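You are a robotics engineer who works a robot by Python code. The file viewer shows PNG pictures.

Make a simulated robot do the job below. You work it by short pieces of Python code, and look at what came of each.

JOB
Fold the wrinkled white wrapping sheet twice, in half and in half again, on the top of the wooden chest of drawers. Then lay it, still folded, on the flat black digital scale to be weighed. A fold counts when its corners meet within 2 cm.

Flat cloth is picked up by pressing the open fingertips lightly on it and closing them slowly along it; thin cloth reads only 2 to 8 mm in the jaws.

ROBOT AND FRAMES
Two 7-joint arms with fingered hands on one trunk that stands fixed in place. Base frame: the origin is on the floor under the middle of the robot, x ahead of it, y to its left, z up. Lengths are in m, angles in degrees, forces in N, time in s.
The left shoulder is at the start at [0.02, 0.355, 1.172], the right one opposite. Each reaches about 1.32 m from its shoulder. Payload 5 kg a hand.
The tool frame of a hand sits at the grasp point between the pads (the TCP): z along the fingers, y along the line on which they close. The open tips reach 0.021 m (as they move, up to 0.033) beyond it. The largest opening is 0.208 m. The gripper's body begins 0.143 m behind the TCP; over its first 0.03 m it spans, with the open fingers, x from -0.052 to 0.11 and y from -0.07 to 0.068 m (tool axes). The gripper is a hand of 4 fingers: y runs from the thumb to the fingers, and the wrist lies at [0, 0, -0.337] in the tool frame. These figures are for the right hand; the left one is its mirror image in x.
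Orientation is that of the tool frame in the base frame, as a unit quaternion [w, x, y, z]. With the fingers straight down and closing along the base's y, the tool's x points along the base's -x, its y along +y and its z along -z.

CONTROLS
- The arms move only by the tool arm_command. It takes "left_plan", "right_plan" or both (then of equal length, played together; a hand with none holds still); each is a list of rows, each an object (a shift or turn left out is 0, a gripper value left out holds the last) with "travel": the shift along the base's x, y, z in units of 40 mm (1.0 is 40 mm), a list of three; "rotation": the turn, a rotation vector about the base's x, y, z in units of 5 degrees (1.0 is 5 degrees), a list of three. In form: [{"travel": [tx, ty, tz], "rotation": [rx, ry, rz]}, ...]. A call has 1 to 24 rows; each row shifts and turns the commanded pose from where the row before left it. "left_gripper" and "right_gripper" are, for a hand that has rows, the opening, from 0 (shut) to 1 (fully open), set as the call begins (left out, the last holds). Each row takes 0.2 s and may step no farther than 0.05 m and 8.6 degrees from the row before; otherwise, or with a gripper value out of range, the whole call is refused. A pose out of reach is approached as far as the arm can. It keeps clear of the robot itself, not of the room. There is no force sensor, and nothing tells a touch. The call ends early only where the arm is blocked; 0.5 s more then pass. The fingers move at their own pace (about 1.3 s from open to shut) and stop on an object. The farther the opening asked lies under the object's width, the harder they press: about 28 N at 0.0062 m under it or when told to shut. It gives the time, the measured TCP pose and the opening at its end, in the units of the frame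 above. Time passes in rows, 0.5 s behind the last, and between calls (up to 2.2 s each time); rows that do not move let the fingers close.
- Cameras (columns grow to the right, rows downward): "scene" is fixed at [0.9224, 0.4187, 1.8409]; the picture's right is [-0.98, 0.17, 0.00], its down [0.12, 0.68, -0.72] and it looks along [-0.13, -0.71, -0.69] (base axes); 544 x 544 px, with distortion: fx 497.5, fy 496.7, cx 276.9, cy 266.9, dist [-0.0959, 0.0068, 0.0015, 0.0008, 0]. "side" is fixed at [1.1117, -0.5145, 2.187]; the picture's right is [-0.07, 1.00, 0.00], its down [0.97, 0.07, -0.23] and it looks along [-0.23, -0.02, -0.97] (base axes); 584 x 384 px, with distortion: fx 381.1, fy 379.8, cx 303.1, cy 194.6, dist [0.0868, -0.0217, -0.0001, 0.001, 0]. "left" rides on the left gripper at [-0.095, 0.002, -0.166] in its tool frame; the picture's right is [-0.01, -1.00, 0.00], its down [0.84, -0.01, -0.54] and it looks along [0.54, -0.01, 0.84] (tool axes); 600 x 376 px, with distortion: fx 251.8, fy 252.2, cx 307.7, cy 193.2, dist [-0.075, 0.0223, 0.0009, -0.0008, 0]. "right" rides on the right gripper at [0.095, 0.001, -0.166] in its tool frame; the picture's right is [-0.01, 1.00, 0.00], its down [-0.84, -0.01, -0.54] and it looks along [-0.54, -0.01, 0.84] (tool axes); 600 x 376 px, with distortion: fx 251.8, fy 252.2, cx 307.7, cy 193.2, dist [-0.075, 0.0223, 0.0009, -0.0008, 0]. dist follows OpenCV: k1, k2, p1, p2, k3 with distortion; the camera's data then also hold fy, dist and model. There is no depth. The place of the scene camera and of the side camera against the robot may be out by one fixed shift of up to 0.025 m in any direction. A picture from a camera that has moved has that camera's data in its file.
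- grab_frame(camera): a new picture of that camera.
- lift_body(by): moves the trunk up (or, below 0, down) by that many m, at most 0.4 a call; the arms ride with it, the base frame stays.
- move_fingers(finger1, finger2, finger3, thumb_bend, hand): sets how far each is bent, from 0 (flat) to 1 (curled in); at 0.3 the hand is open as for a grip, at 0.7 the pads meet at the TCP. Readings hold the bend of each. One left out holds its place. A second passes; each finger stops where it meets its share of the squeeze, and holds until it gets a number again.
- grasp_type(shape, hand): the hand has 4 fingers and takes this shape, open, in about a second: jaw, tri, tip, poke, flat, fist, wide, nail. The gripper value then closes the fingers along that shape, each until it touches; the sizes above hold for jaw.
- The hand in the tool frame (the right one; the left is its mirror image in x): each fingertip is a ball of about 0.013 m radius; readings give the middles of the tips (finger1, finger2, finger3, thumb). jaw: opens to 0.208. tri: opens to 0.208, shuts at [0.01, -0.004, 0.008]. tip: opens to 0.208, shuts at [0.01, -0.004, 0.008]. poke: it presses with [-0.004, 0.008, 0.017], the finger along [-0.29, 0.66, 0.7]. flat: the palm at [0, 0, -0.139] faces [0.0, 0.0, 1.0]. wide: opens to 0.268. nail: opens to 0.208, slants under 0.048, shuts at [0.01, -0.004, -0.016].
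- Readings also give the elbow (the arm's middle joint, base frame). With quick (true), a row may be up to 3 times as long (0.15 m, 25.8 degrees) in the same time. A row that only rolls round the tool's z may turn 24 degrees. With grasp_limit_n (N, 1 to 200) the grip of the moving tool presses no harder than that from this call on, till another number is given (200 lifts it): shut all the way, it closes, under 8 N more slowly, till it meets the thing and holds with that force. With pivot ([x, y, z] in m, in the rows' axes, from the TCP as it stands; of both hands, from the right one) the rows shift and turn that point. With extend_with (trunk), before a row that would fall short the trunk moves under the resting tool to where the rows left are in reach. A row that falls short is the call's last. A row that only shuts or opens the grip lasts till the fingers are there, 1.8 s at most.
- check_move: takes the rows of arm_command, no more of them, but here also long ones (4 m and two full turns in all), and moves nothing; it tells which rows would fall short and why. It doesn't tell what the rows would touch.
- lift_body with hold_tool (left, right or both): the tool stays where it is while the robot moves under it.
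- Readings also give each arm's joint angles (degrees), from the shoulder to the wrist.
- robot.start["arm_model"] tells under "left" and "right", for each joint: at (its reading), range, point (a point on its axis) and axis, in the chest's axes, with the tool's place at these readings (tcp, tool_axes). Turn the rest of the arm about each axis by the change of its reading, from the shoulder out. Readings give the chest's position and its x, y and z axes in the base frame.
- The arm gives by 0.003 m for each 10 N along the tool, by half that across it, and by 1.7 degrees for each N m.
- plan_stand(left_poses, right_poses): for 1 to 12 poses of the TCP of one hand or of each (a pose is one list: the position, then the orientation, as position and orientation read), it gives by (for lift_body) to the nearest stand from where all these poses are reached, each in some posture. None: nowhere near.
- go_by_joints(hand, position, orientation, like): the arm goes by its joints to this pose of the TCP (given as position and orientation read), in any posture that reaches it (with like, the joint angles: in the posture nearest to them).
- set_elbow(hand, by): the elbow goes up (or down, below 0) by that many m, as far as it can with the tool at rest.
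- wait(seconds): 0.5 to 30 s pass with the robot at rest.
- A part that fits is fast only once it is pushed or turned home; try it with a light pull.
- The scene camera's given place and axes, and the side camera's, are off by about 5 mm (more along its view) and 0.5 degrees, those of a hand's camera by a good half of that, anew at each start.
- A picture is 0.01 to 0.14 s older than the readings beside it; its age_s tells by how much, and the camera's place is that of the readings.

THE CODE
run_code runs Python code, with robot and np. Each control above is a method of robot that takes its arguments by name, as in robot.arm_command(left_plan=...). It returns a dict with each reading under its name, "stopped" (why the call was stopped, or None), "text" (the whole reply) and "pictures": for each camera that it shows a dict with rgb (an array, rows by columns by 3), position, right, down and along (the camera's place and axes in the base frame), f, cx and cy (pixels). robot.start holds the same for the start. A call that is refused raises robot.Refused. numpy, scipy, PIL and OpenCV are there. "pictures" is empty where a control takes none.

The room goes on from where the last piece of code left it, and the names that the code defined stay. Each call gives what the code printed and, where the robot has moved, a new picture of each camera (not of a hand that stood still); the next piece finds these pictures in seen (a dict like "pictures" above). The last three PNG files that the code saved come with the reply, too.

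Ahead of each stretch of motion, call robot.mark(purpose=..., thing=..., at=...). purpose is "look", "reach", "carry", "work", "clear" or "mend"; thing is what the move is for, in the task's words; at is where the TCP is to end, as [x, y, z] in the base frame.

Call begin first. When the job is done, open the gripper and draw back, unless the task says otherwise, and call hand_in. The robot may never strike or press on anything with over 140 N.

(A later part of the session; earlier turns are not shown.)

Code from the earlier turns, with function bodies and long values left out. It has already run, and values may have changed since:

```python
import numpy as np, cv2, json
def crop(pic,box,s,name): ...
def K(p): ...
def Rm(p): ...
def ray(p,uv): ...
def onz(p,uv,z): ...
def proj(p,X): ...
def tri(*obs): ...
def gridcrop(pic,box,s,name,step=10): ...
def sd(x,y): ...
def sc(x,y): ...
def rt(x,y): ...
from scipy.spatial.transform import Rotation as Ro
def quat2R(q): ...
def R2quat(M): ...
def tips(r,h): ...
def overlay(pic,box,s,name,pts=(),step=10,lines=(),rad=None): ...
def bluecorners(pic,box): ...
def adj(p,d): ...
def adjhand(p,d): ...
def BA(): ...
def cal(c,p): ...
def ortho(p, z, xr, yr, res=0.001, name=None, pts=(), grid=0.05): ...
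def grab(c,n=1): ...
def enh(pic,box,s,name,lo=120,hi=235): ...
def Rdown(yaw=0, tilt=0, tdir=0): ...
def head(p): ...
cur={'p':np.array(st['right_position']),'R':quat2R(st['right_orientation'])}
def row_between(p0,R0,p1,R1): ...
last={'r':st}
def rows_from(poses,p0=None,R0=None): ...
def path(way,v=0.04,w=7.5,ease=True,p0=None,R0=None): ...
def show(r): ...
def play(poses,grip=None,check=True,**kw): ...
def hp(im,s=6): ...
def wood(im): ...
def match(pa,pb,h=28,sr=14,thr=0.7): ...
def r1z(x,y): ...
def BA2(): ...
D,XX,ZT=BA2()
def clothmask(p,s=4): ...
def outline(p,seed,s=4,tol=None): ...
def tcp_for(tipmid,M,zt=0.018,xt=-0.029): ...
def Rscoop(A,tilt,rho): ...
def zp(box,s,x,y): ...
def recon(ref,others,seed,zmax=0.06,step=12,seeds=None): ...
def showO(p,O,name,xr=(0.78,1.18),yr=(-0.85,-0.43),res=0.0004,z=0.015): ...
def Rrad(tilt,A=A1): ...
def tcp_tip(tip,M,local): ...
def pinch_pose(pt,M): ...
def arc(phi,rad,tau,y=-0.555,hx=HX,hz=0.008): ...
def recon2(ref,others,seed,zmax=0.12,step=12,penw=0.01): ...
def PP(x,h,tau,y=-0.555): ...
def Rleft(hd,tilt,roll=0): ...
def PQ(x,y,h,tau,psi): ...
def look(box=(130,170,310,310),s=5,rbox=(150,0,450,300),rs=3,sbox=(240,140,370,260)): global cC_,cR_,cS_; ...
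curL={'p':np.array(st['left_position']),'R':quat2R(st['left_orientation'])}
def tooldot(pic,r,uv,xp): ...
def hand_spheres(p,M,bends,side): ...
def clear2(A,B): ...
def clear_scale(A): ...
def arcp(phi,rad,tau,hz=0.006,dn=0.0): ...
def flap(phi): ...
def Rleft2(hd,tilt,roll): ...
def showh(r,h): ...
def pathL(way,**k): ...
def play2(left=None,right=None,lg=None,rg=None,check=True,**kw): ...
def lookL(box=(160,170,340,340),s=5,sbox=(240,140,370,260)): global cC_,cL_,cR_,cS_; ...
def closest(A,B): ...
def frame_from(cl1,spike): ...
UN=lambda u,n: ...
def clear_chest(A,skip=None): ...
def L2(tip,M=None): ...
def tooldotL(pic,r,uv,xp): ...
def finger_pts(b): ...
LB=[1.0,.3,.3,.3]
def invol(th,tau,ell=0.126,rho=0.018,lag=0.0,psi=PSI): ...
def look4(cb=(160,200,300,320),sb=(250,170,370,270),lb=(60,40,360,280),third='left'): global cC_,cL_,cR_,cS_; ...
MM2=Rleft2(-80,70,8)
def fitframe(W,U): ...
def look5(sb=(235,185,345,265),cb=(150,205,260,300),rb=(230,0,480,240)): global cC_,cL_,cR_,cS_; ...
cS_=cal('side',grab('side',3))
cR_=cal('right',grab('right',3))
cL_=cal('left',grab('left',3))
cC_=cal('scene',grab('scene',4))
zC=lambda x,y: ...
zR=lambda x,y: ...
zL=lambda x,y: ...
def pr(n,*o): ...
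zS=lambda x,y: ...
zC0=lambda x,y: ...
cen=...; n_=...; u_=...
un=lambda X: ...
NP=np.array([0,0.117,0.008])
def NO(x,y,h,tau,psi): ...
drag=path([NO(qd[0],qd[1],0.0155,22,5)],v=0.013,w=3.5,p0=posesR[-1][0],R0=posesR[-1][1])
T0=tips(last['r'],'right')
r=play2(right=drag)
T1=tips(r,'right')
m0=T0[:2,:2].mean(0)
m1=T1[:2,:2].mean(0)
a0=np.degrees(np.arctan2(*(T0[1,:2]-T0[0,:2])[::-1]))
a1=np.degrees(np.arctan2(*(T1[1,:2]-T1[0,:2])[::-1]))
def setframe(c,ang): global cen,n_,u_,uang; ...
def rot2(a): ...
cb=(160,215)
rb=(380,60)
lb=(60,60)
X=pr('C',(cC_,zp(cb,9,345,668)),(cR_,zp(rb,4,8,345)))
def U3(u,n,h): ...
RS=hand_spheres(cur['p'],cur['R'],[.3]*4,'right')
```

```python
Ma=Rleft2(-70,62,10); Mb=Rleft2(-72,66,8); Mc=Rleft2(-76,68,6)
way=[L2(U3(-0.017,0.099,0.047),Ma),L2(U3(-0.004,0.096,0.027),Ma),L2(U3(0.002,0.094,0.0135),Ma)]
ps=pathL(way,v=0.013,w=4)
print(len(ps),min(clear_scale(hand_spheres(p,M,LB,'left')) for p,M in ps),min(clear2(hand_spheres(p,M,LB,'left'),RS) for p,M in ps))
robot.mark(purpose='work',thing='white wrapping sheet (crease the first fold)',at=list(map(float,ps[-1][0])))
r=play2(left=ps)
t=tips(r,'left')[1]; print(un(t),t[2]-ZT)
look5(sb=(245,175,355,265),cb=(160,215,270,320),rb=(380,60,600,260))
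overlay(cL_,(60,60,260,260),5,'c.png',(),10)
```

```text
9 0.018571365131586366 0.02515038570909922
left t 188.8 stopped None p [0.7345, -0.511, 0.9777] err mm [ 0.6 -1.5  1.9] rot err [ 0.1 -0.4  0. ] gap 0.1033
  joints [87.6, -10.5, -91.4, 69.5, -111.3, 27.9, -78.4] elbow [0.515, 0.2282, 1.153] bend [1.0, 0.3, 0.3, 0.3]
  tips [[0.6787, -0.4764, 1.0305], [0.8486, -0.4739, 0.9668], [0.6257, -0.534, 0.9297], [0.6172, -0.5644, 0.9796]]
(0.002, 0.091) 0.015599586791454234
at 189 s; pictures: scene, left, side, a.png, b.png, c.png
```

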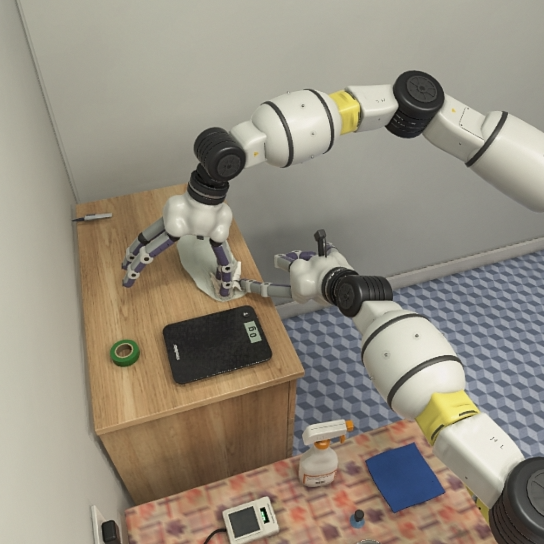

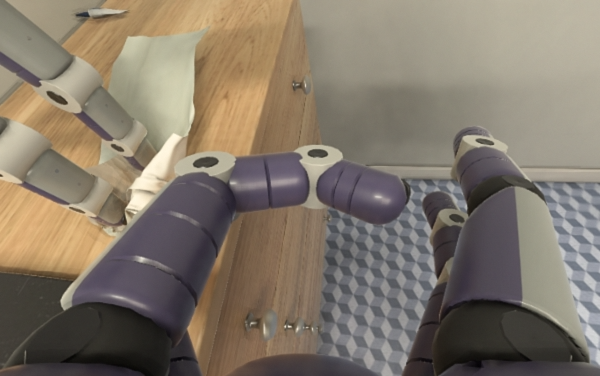

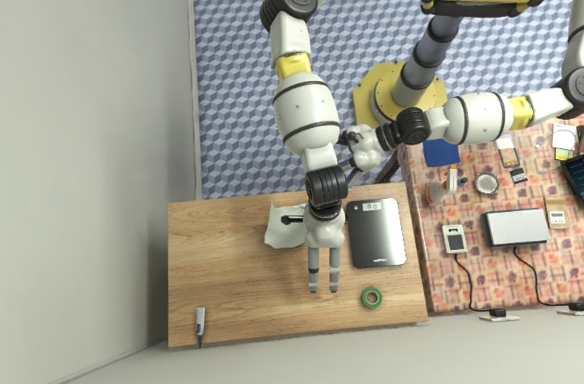

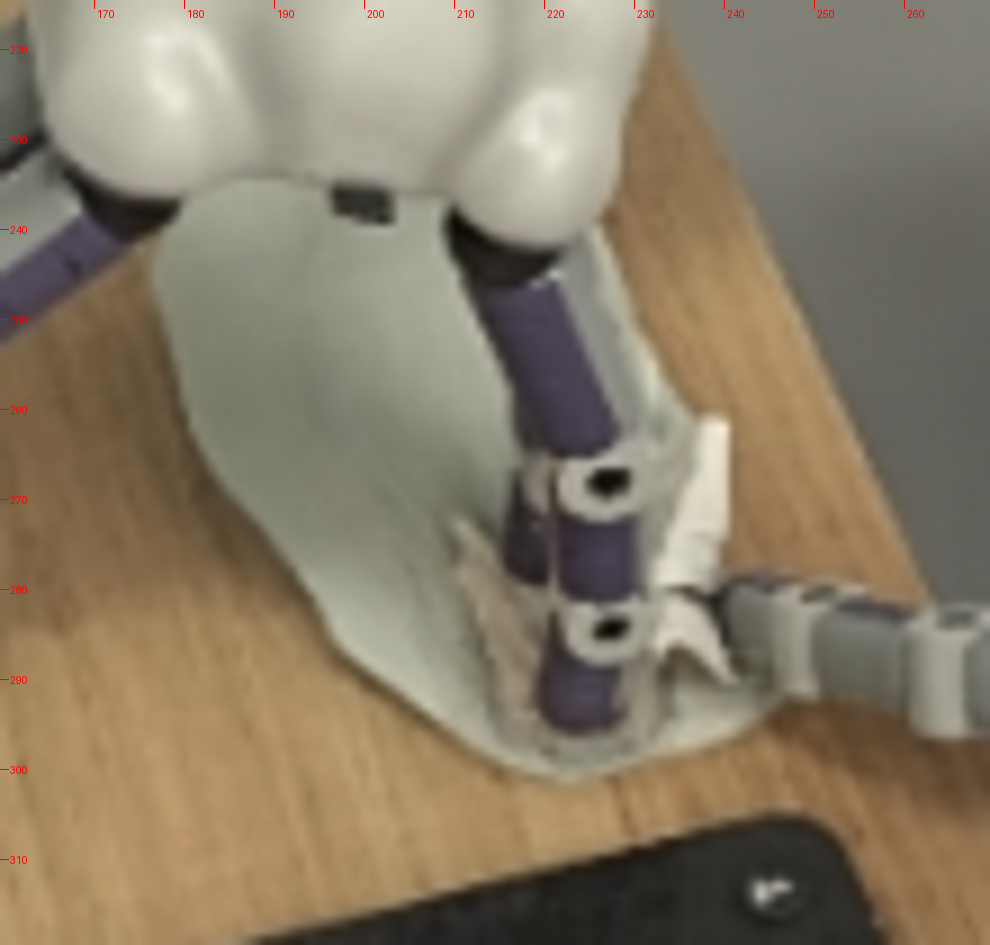

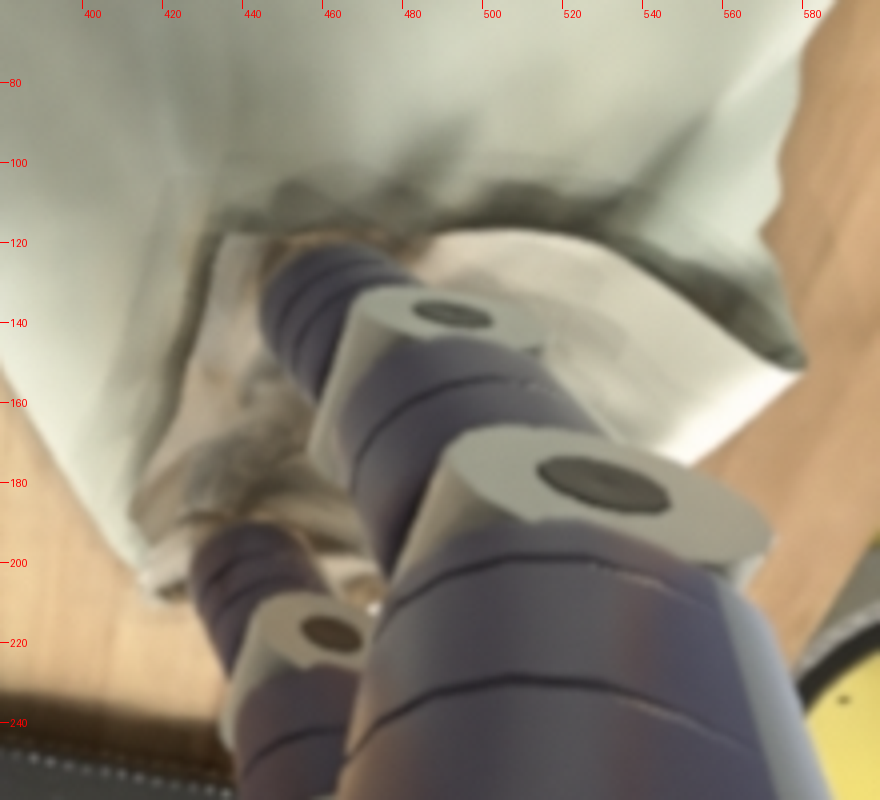

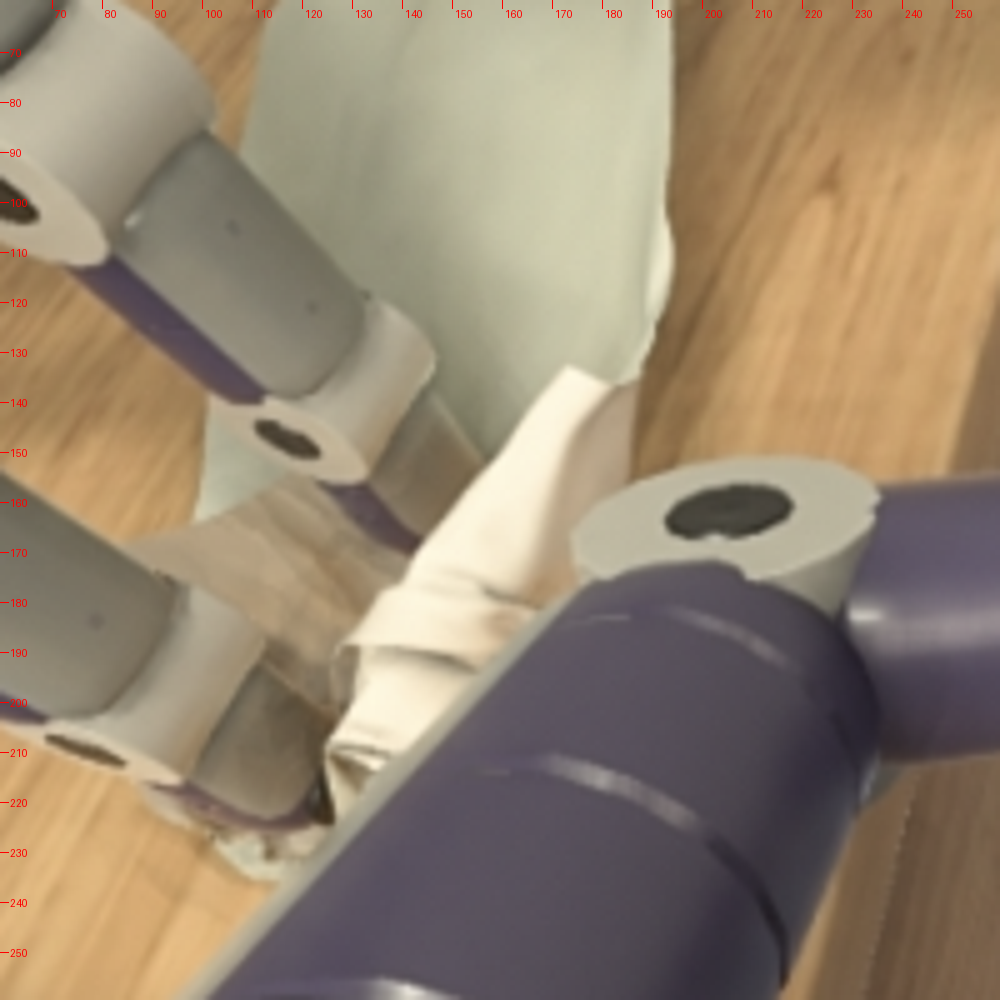

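```python
X=pr('kink',(cC_,zp(cb,9,703,420)),(cR_,zp(rb,4,790,372)),(cL_,zp(lb,5,572,367)));print(un(X))
X=pr('kink back',(cC_,zp(cb,9,727,420)),(cR_,zp(rb,4,805,370)),(cL_,zp(lb,5,610,385)));print(un(X))
X=pr('flap right corner',(cC_,zp(cb,9,455,517)),(cR_,zp(rb,4,222,234)));print(un(X))
X=pr('flap left tip',(cC_,zp(cb,9,530,745)),(cR_,zp(rb,4,150,595)),(cL_,zp(lb,5,215,840)));print(un(X))
X=pr('hump',(cC_,zp(cb,9,660,645)),(cL_,zp(lb,5,327,750)));print(un(X))
overlay(cC_,(205,250,260,310),16,'a.png',(),5)
overlay(cL_,(70,120,200,250),8,'c.png',(),10)
```

```text
kink [ 0.855 -0.524  0.996] h 45 [[0.7, -0.3], [-5.9, 0.0], [0.1, -0.8]]
(-0.003, 0.041)
kink back [ 0.849 -0.524  0.993] h 42 [[0.2, 0.4], [-1.1, 0.0], [-0.2, -1.5]]
(-0.008, 0.042)
flap right corner [ 0.929 -0.522  0.971] h 20 [[0.1, -0.0], [-0.4, -0.1]]
(0.07, 0.027)
flap left tip [ 0.915 -0.438  0.96 ] h 9 [[0.2, 0.9], [1.7, -0.6], [-2.3, -1.9]]
(0.075, 0.113)
hump [ 0.877 -0.454  0.979] h 27 [[0.1, 0.2], [-0.3, -0.6]]
(0.034, 0.105)
at 189 s; pictures: a.png, c.png
```

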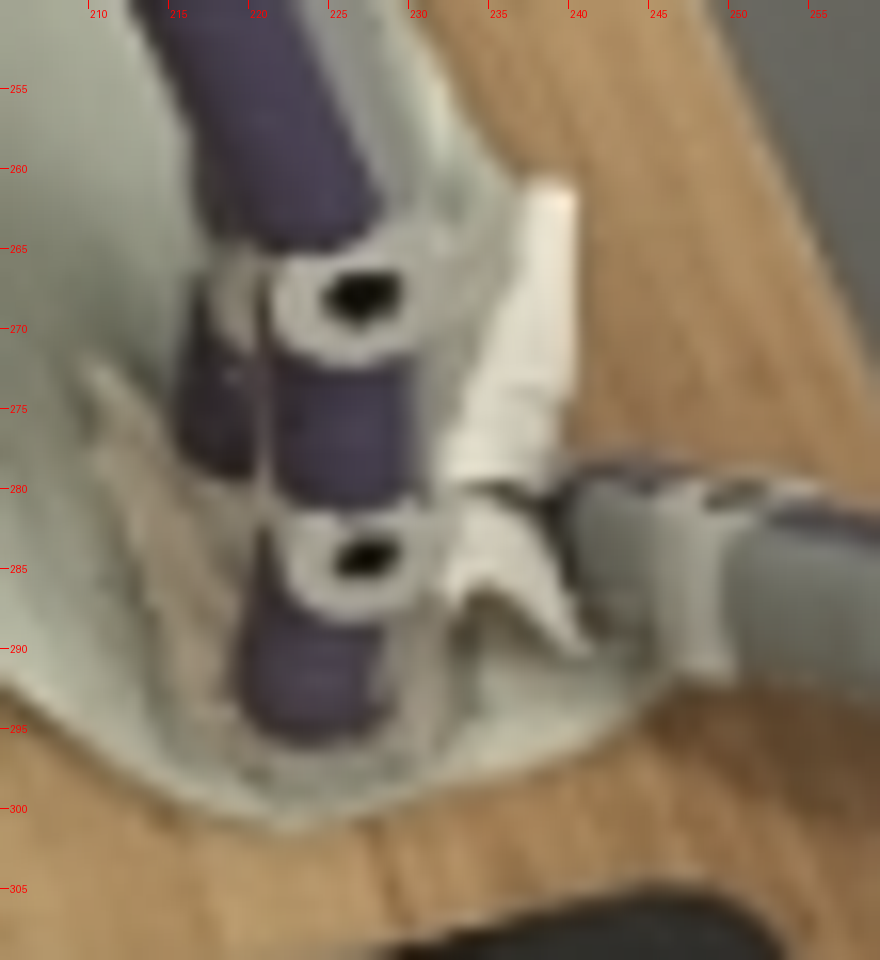

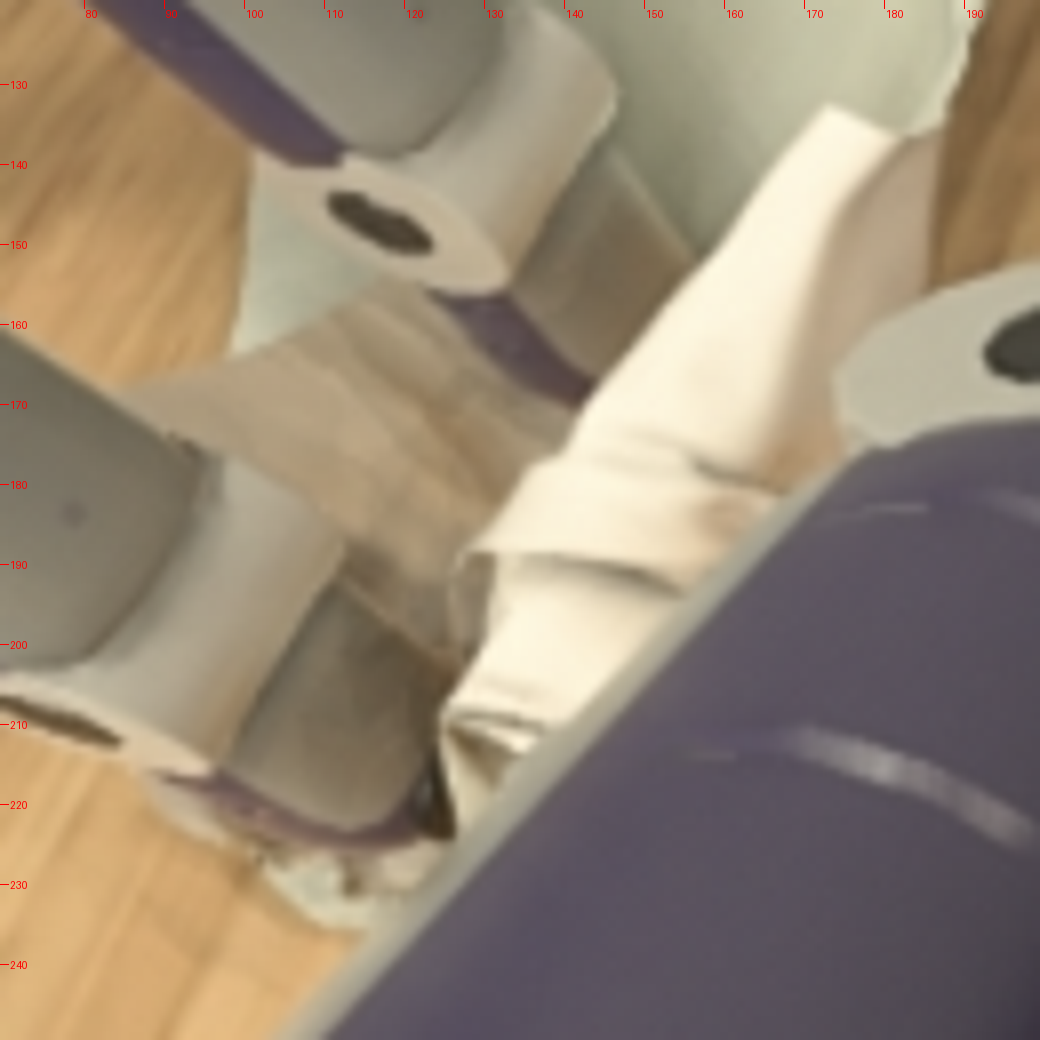

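```python
way=[L2(U3(-0.008,0.094,0.024),Ma),L2(U3(-0.028,0.082,0.040),Mb),L2(U3(-0.028,0.050,0.047),Mc),L2(U3(-0.012,0.046,0.040),Mc),L2(U3(0.002,0.045,0.029),Mc),L2(U3(0.007,0.045,0.013),Mc)]
ps=pathL(way,v=0.012,w=4)
print(len(ps),min(clear_scale(hand_spheres(p,M,LB,'left')) for p,M in ps),min(clear2(hand_spheres(p,M,LB,'left'),RS) for p,M in ps))
robot.mark(purpose='work',thing='white wrapping sheet (crease the first fold)',at=list(map(float,ps[-1][0])))
r=play2(left=ps)
t=tips(r,'left')[1]; print(un(t),t[2]-ZT)
look5(sb=(245,175,355,265),cb=(160,215,270,320),rb=(380,60,600,260))
overlay(cL_,(20,60,220,280),5,'c.png',(),10)
```

```text
12 0.02283732136401226 0.012619454315741407
left t 191.9 stopped None p [0.7492, -0.5464, 0.9854] err mm [ 2.2 -0.5  2.8] rot err [ 0.2 -1.  -0.1] gap 0.1033
  joints [83.6, -13.9, -88.1, 59.9, -92.1, 21.9, -102.7] elbow [0.5041, 0.1967, 1.1194] bend [1.0, 0.3, 0.3, 0.3]
  tips [[0.6976, -0.5017, 1.0348], [0.8655, -0.5199, 0.9685], [0.6378, -0.566, 0.9421], [0.6282, -0.5898, 0.9953]]
(0.009, 0.043) 0.017297640551671045
at 192 s; pictures: scene, left, side, a.png, b.png, c.png
```

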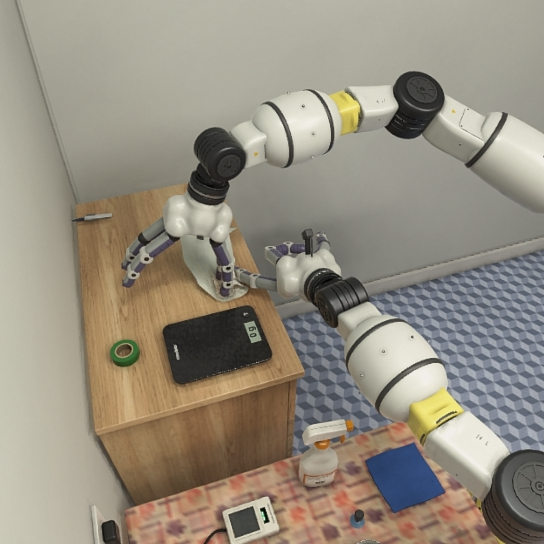

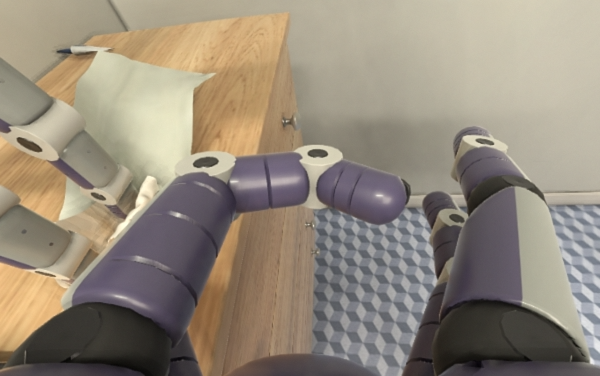

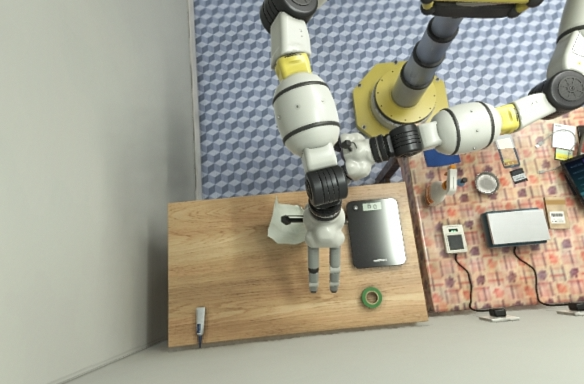

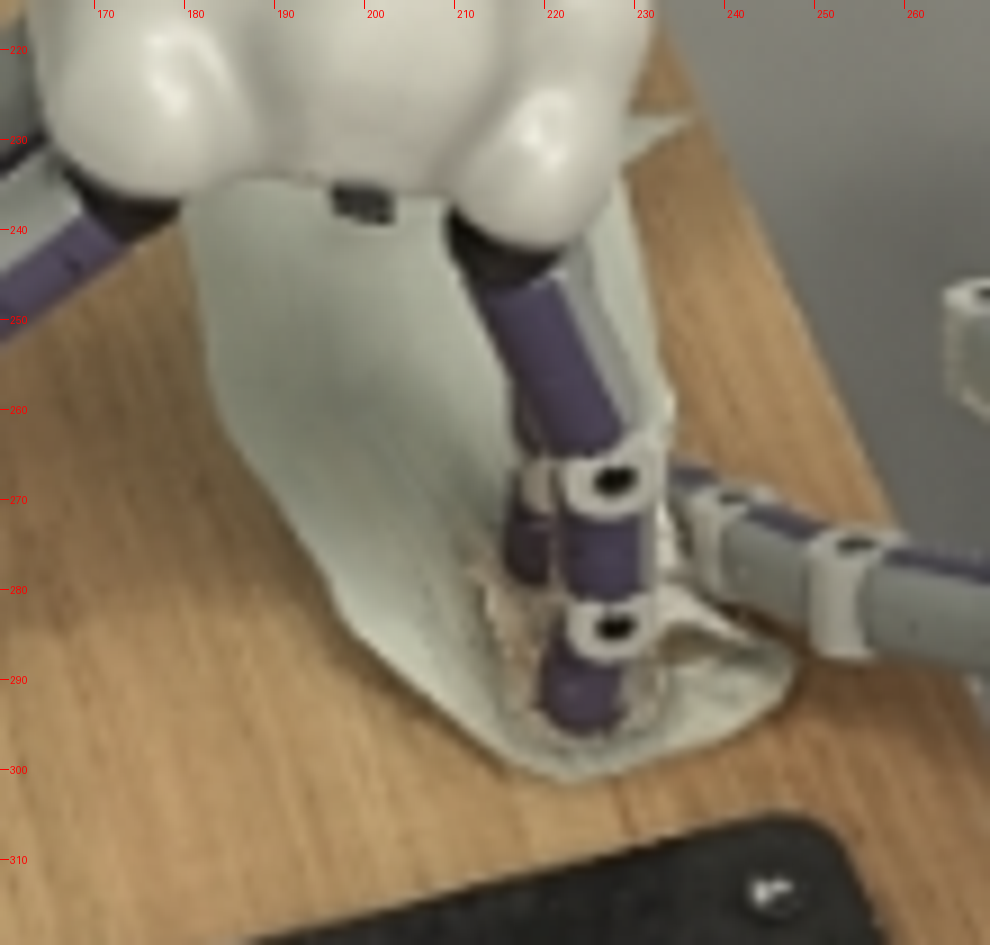

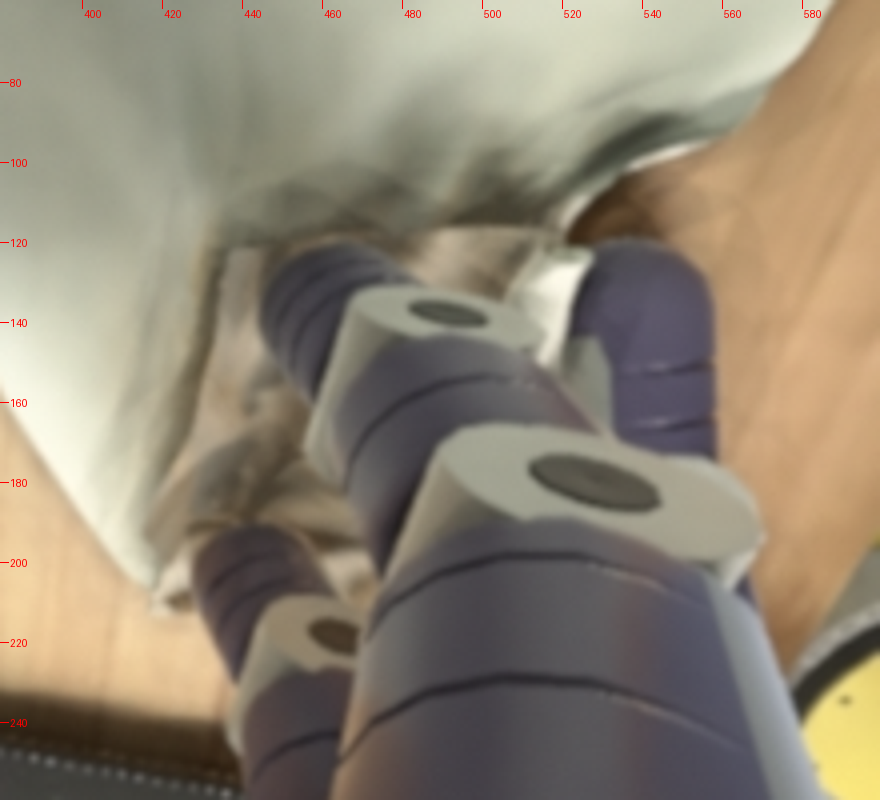

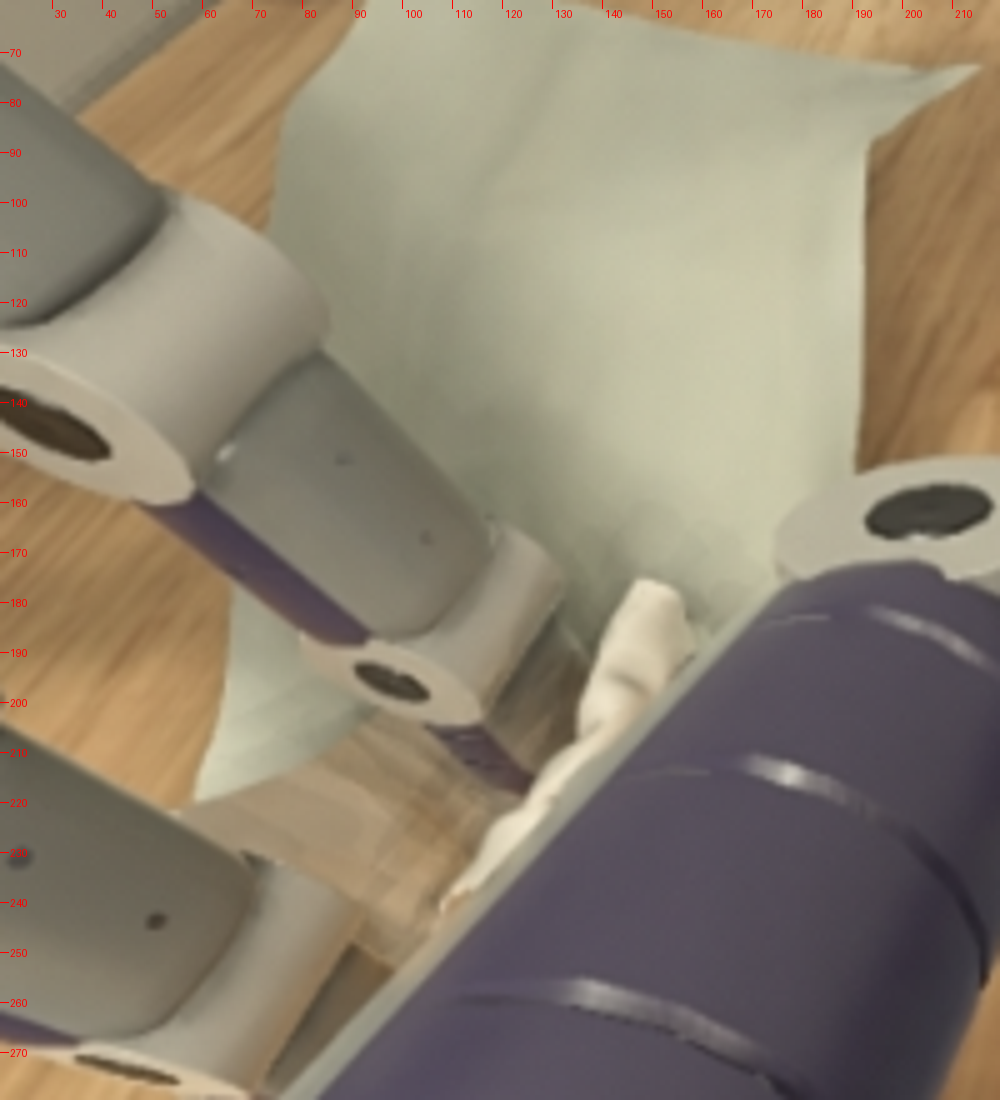

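```python
lb=(20,60)
X=pr('spike',(cC_,zp(cb,9,697,118)),(cL_,zp(lb,5,980,68)));print(un(X))
X=pr('kink',(cR_,zp(rb,4,580,250)),(cL_,zp(lb,5,645,582)));print(un(X))
X=pr('kink',(cR_,zp(rb,4,545,240)),(cL_,zp(lb,5,645,582)));print(un(X))
print(cR_['position'],un(cR_['position']))
for px in [(562,232),(610,180),(700,148),(770,90),(830,5),(700,300),(490,228)]:
    print(px,[(h,un(np.ravel(onz(cR_,zp(rb,4,*px),ZT+h)))) for h in (0.002,0.015,0.03,0.045)])
overlay(cR_,(470,60,600,170),8,'b.png',[U3(0.009,0.043,0.0173),U3(0.009,0.043,0.003),U3(0.008,0.012,0.002)],10)
overlay(cC_,(205,250,260,310),16,'a.png',[U3(0.009,0.043,0.0173),U3(-0.01,0.1,0.003),U3(-0.01,0.07,0.003),U3(-0.01,0.04,0.003)],5)
overlay(cS_,(255,190,325,260),12,'c.png',(),10)
```

```text
spike [ 0.845 -0.627  1.022] h 71 [[0.0, -0.2], [-0.1, 0.6]]
(-0.033, -0.058)
kink [ 0.881 -0.532  0.986] h 35 [[-2.4, 1.8], [1.5, -1.1]]
(0.021, 0.027)
kink [ 0.885 -0.533  0.983] h 32 [[-0.7, 0.5], [0.5, -0.4]]
(0.025, 0.026)
[ 0.95147238 -0.57266011  1.16790564] (0.082, -0.027)
(562, 232) [(0.002, (0.013, 0.032)), (0.015, (0.017, 0.029)), (0.03, (0.022, 0.025)), (0.045, (0.027, 0.021))]
(610, 180) [(0.002, (0.008, 0.024)), (0.015, (0.012, 0.021)), (0.03, (0.018, 0.017)), (0.045, (0.023, 0.014))]
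(700, 148) [(0.002, (-0.003, 0.019)), (0.015, (0.002, 0.016)), (0.03, (0.008, 0.013)), (0.045, (0.014, 0.01))]
(770, 90) [(0.002, (-0.01, 0.01)), (0.015, (-0.004, 0.008)), (0.03, (0.002, 0.006)), (0.045, (0.009, 0.003))]
(830, 5) [(0.002, (-0.013, -0.001)), (0.015, (-0.007, -0.003)), (0.03, (-0.0, -0.005)), (0.045, (0.006, -0.006))]
(700, 300) [(0.002, (-0.01, 0.045)), (0.015, (-0.005, 0.04)), (0.03, (0.002, 0.035)), (0.045, (0.008, 0.03))]
(490, 228) [(0.002, (0.024, 0.032)), (0.015, (0.028, 0.028)), (0.03, (0.032, 0.024)), (0.045, (0.036, 0.02))]
at 192 s; pictures: b.png, a.png, c.png
```

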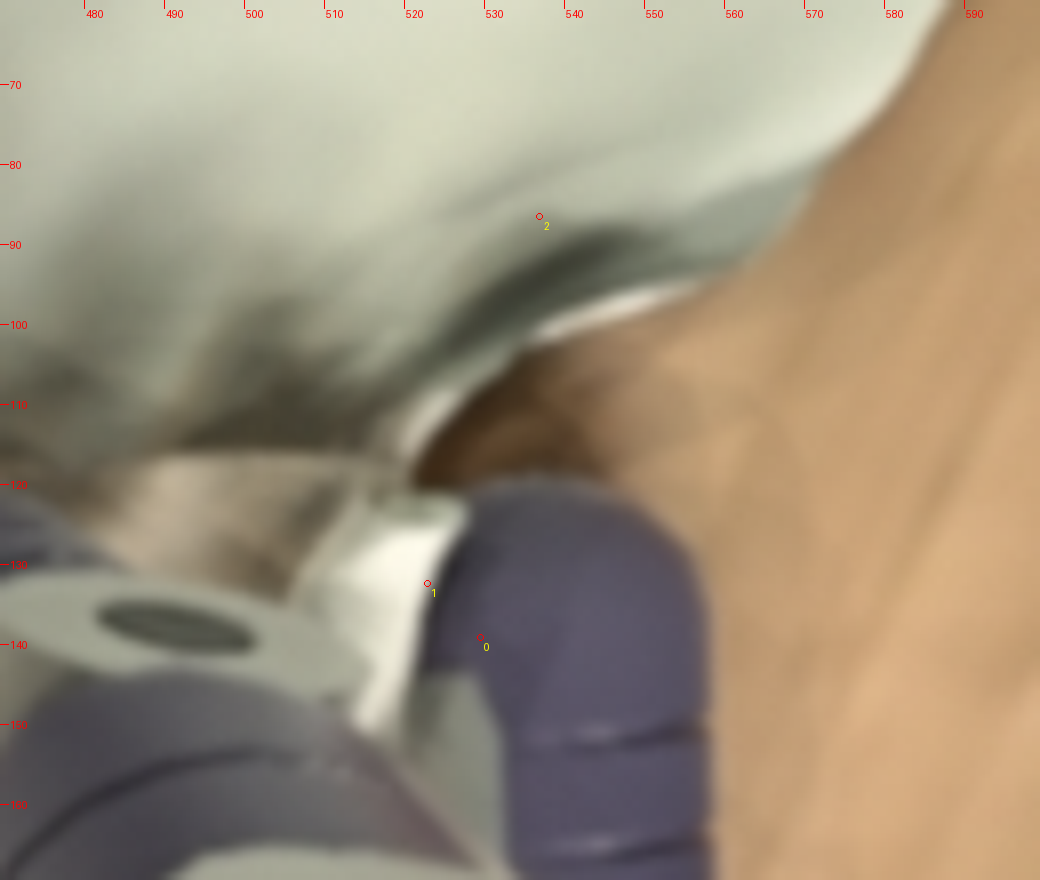

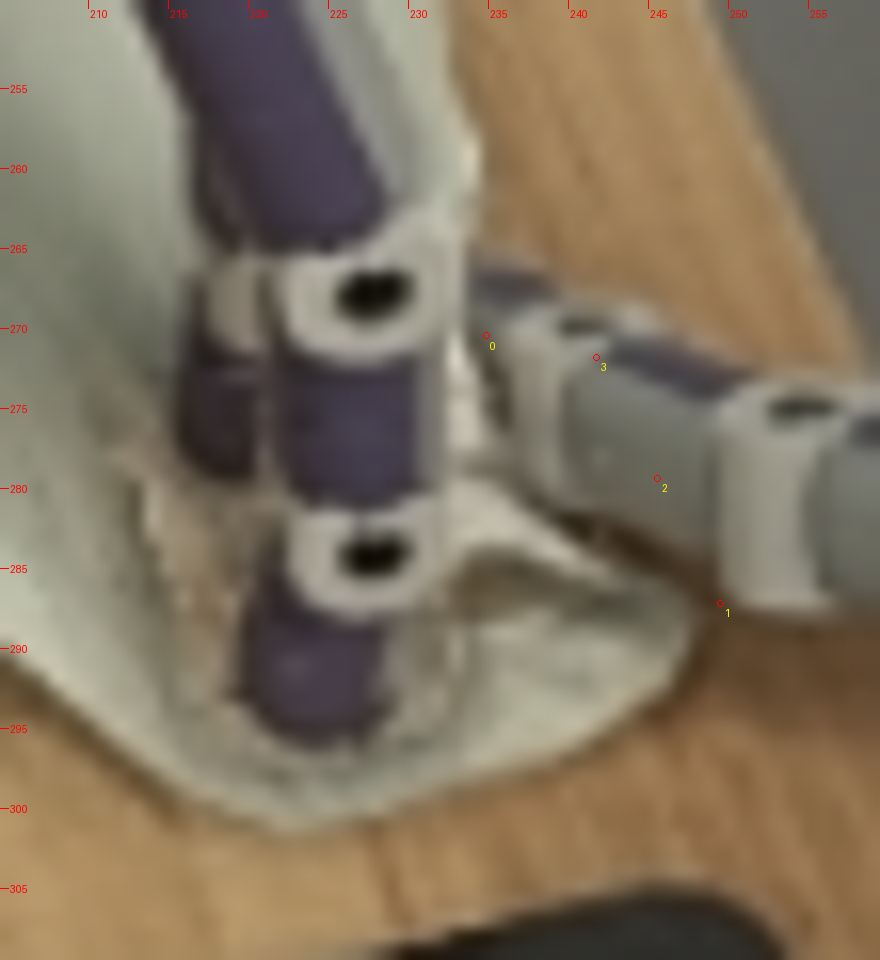

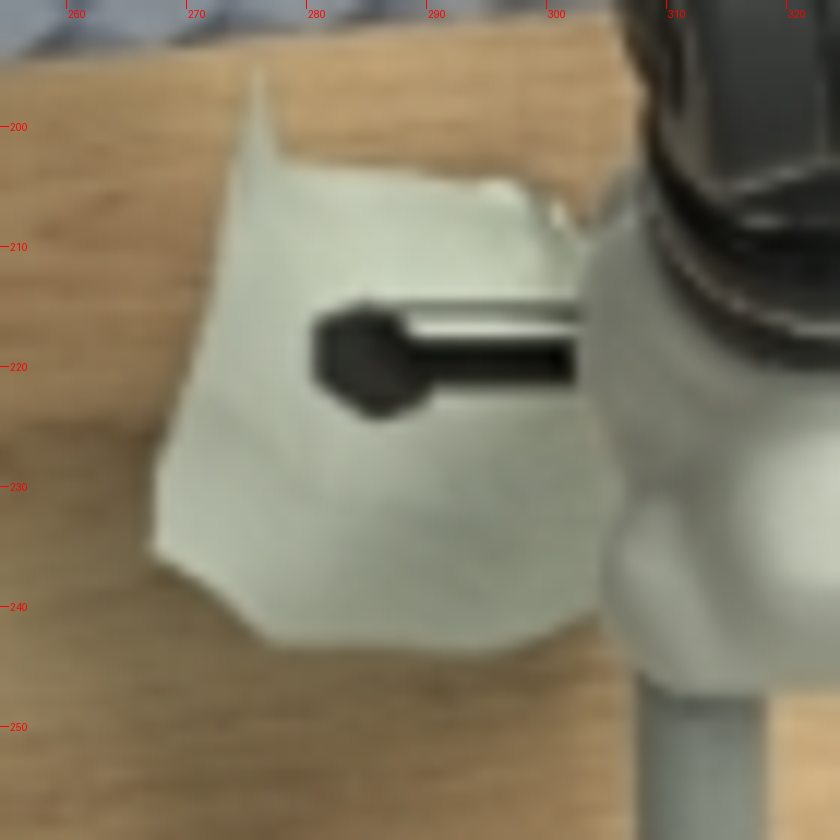

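```python
psL=pathL([L2(U3(0.002,0.069,0.0115),Mb)],v=0.008,w=3)
p0,R0=cur['p'].copy(),cur['R'].copy()
d3=np.r_[u_,0]
sw=[(p0+d3*s,R0) for s in (0.003,0.009,0.016,0.023,0.028,0.03)]
psR=[(p0,R0)]*(len(psL)+1)+sw
print(len(psL))
robot.mark(purpose='work',thing='white wrapping sheet (crease the fold and smooth the flap)',at=list(map(float,sw[-1][0])))
r=play2(left=psL,right=psR)
t=tips(r,'left')[1]; print(un(t),t[2]-ZT,[(un(t),round(t[2]-ZT,4)) for t in tips(r,'right')[:2]])
look5(sb=(245,175,355,265),cb=(160,215,270,320),rb=(380,40,600,260))
overlay(cL_,(20,60,220,280),5,'c.png',(),10)
```

```text
4
NOT IN REACH right hand would fall short: row 8, 9, 11 (row 8: joint 1, 2 at its end (1 is at the shoulder); short by 0.007 m and 0.0 degrees; another posture of the arm reaches the last pose; with extend_with the robot looks for a place from which the rows are in reach)
left fingertips at the last pose, as now bent (base frame): [[0.686, -0.491, 1.028], [0.853, -0.497, 0.963], [0.629, -0.555, 0.933], [0.621, -0.581, 0.985]]
right fingertips at the last pose, as now bent (base frame): [[0.935, -0.504, 0.966], [0.929, -0.447, 0.967], [1.146, -0.428, 1.053], [1.15, -0.487, 1.054]]
Traceback (most recent call last):
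  File "code77", line 9, in <module>
    t=tips(r,'left')[1]; print(un(t),t[2]-ZT,[(un(t),round(t[2]-ZT,4)) for t in tips(r,'right')[:2]])
      ~~~~^^^^^^^^^^
  File "code4", line 6, in tips
    def tips(r,h): return np.array(r[h+'_position'])+np.array(r[h+'_fingertips'])@quat2R(r[h+'_orientation']).T
                                   ~^^^^^^^^^^^^^^^
TypeError: 'NoneType' object is not subscriptable
at 192 s; pictures: scene, side
```

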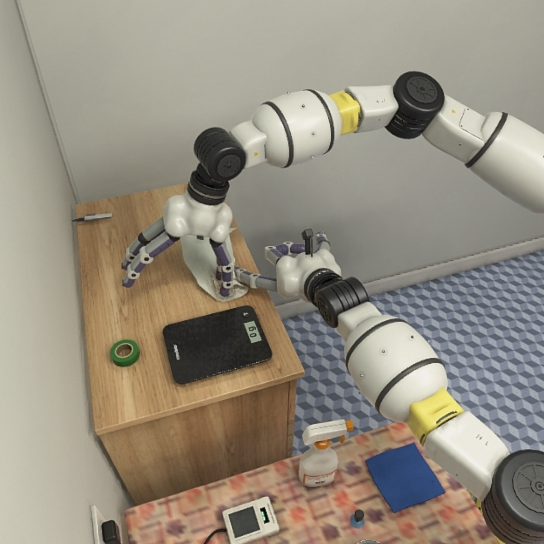

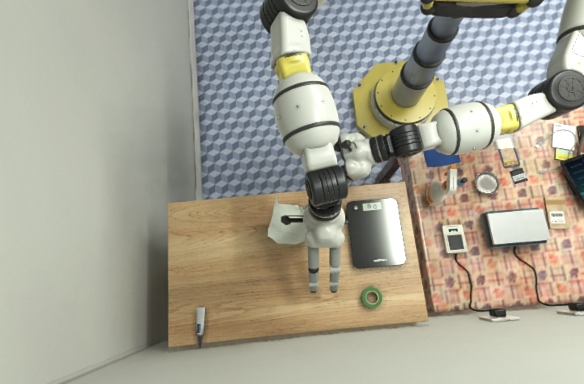

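```python
npt=p0+R0@NP; tau0=np.degrees(np.arccos(-R0[2,2])); psi0=np.degrees(np.arctan2(R0[1,2],R0[0,2])); print(npt,npt[2]-ZT,tau0,psi0)
print(np.degrees(Ro.from_matrix(Rrad(tau0,psi0)@R0.T).magnitude()))
sw=[NO(npt[0]+s*u_[0],npt[1]+s*u_[1],npt[2]-ZT,tau0+s/0.03*5,psi0) for s in (0.003,0.009,0.016,0.023,0.028,0.03)]
psR=[(p0,R0)]*(len(psL)+1)+sw
AL=hand_spheres(*psL[-1],LB,'left')
print([round(clear2(hand_spheres(p,M,[.3]*4,'right'),AL),3) for p,M in sw])
robot.mark(purpose='work',thing='white wrapping sheet (crease the fold and smooth the flap)',at=list(map(float,sw[-1][0])))
r=play2(left=psL,right=psR)
if r:
    t=tips(r,'left')[1]; print(un(t),t[2]-ZT,[(un(t),round(t[2]-ZT,4)) for t in tips(r,'right')[:2]])
    look5(sb=(245,175,355,265),cb=(160,215,270,320),rb=(380,40,600,260))
    overlay(cL_,(20,60,220,280),5,'c.png',(),10)
```

```text
[ 0.902      -0.482       0.96672162] 0.015499999999999958 22.000000000000014 4.9999999999999964
1.262004148791722e-14
[np.float64(0.026), np.float64(0.031), np.float64(0.037), np.float64(0.043), np.float64(0.047), np.float64(0.048)]
left t 194.8 stopped None p [0.7402, -0.5316, 0.9794] err mm [ 1.7 -0.9  2.1] rot err [ 0.  -0.1 -0.2] gap 0.1033
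  joints [87.2, -12.0, -93.1, 65.8, -106.1, 21.3, -82.2] elbow [0.5111, 0.2114, 1.1456] bend [1.0, 0.3, 0.3, 0.3]
  tips [[0.686, -0.4916, 1.03], [0.8548, -0.4968, 0.9653], [0.6302, -0.5555, 0.9345], [0.6217, -0.5817, 0.9867]]
right t 194.8 stopped None p [1.0311, -0.4668, 1.0279] err mm [-0.5  0.1  0.9] rot err [ 0.2 -0.1 -0.1] gap 0.2078
  joints [-63.6, 146.6, 56.0, 61.0, -69.6, 59.3, 17.4] elbow [0.4217, -0.6115, 1.3492] bend [0.3, 0.3, 0.3, 0.3]
  tips [[0.934, -0.504, 0.9673], [0.9284, -0.4464, 0.9676], [1.1366, -0.4293, 1.0731], [1.1415, -0.488, 1.0741]]
(0.003, 0.068) 0.01409462973386777 [((0.079, 0.044), np.float64(0.0161)), ((0.086, 0.101), np.float64(0.0163))]
at 195 s; pictures: scene, right, left, side, a.png, b.png, c.png
```

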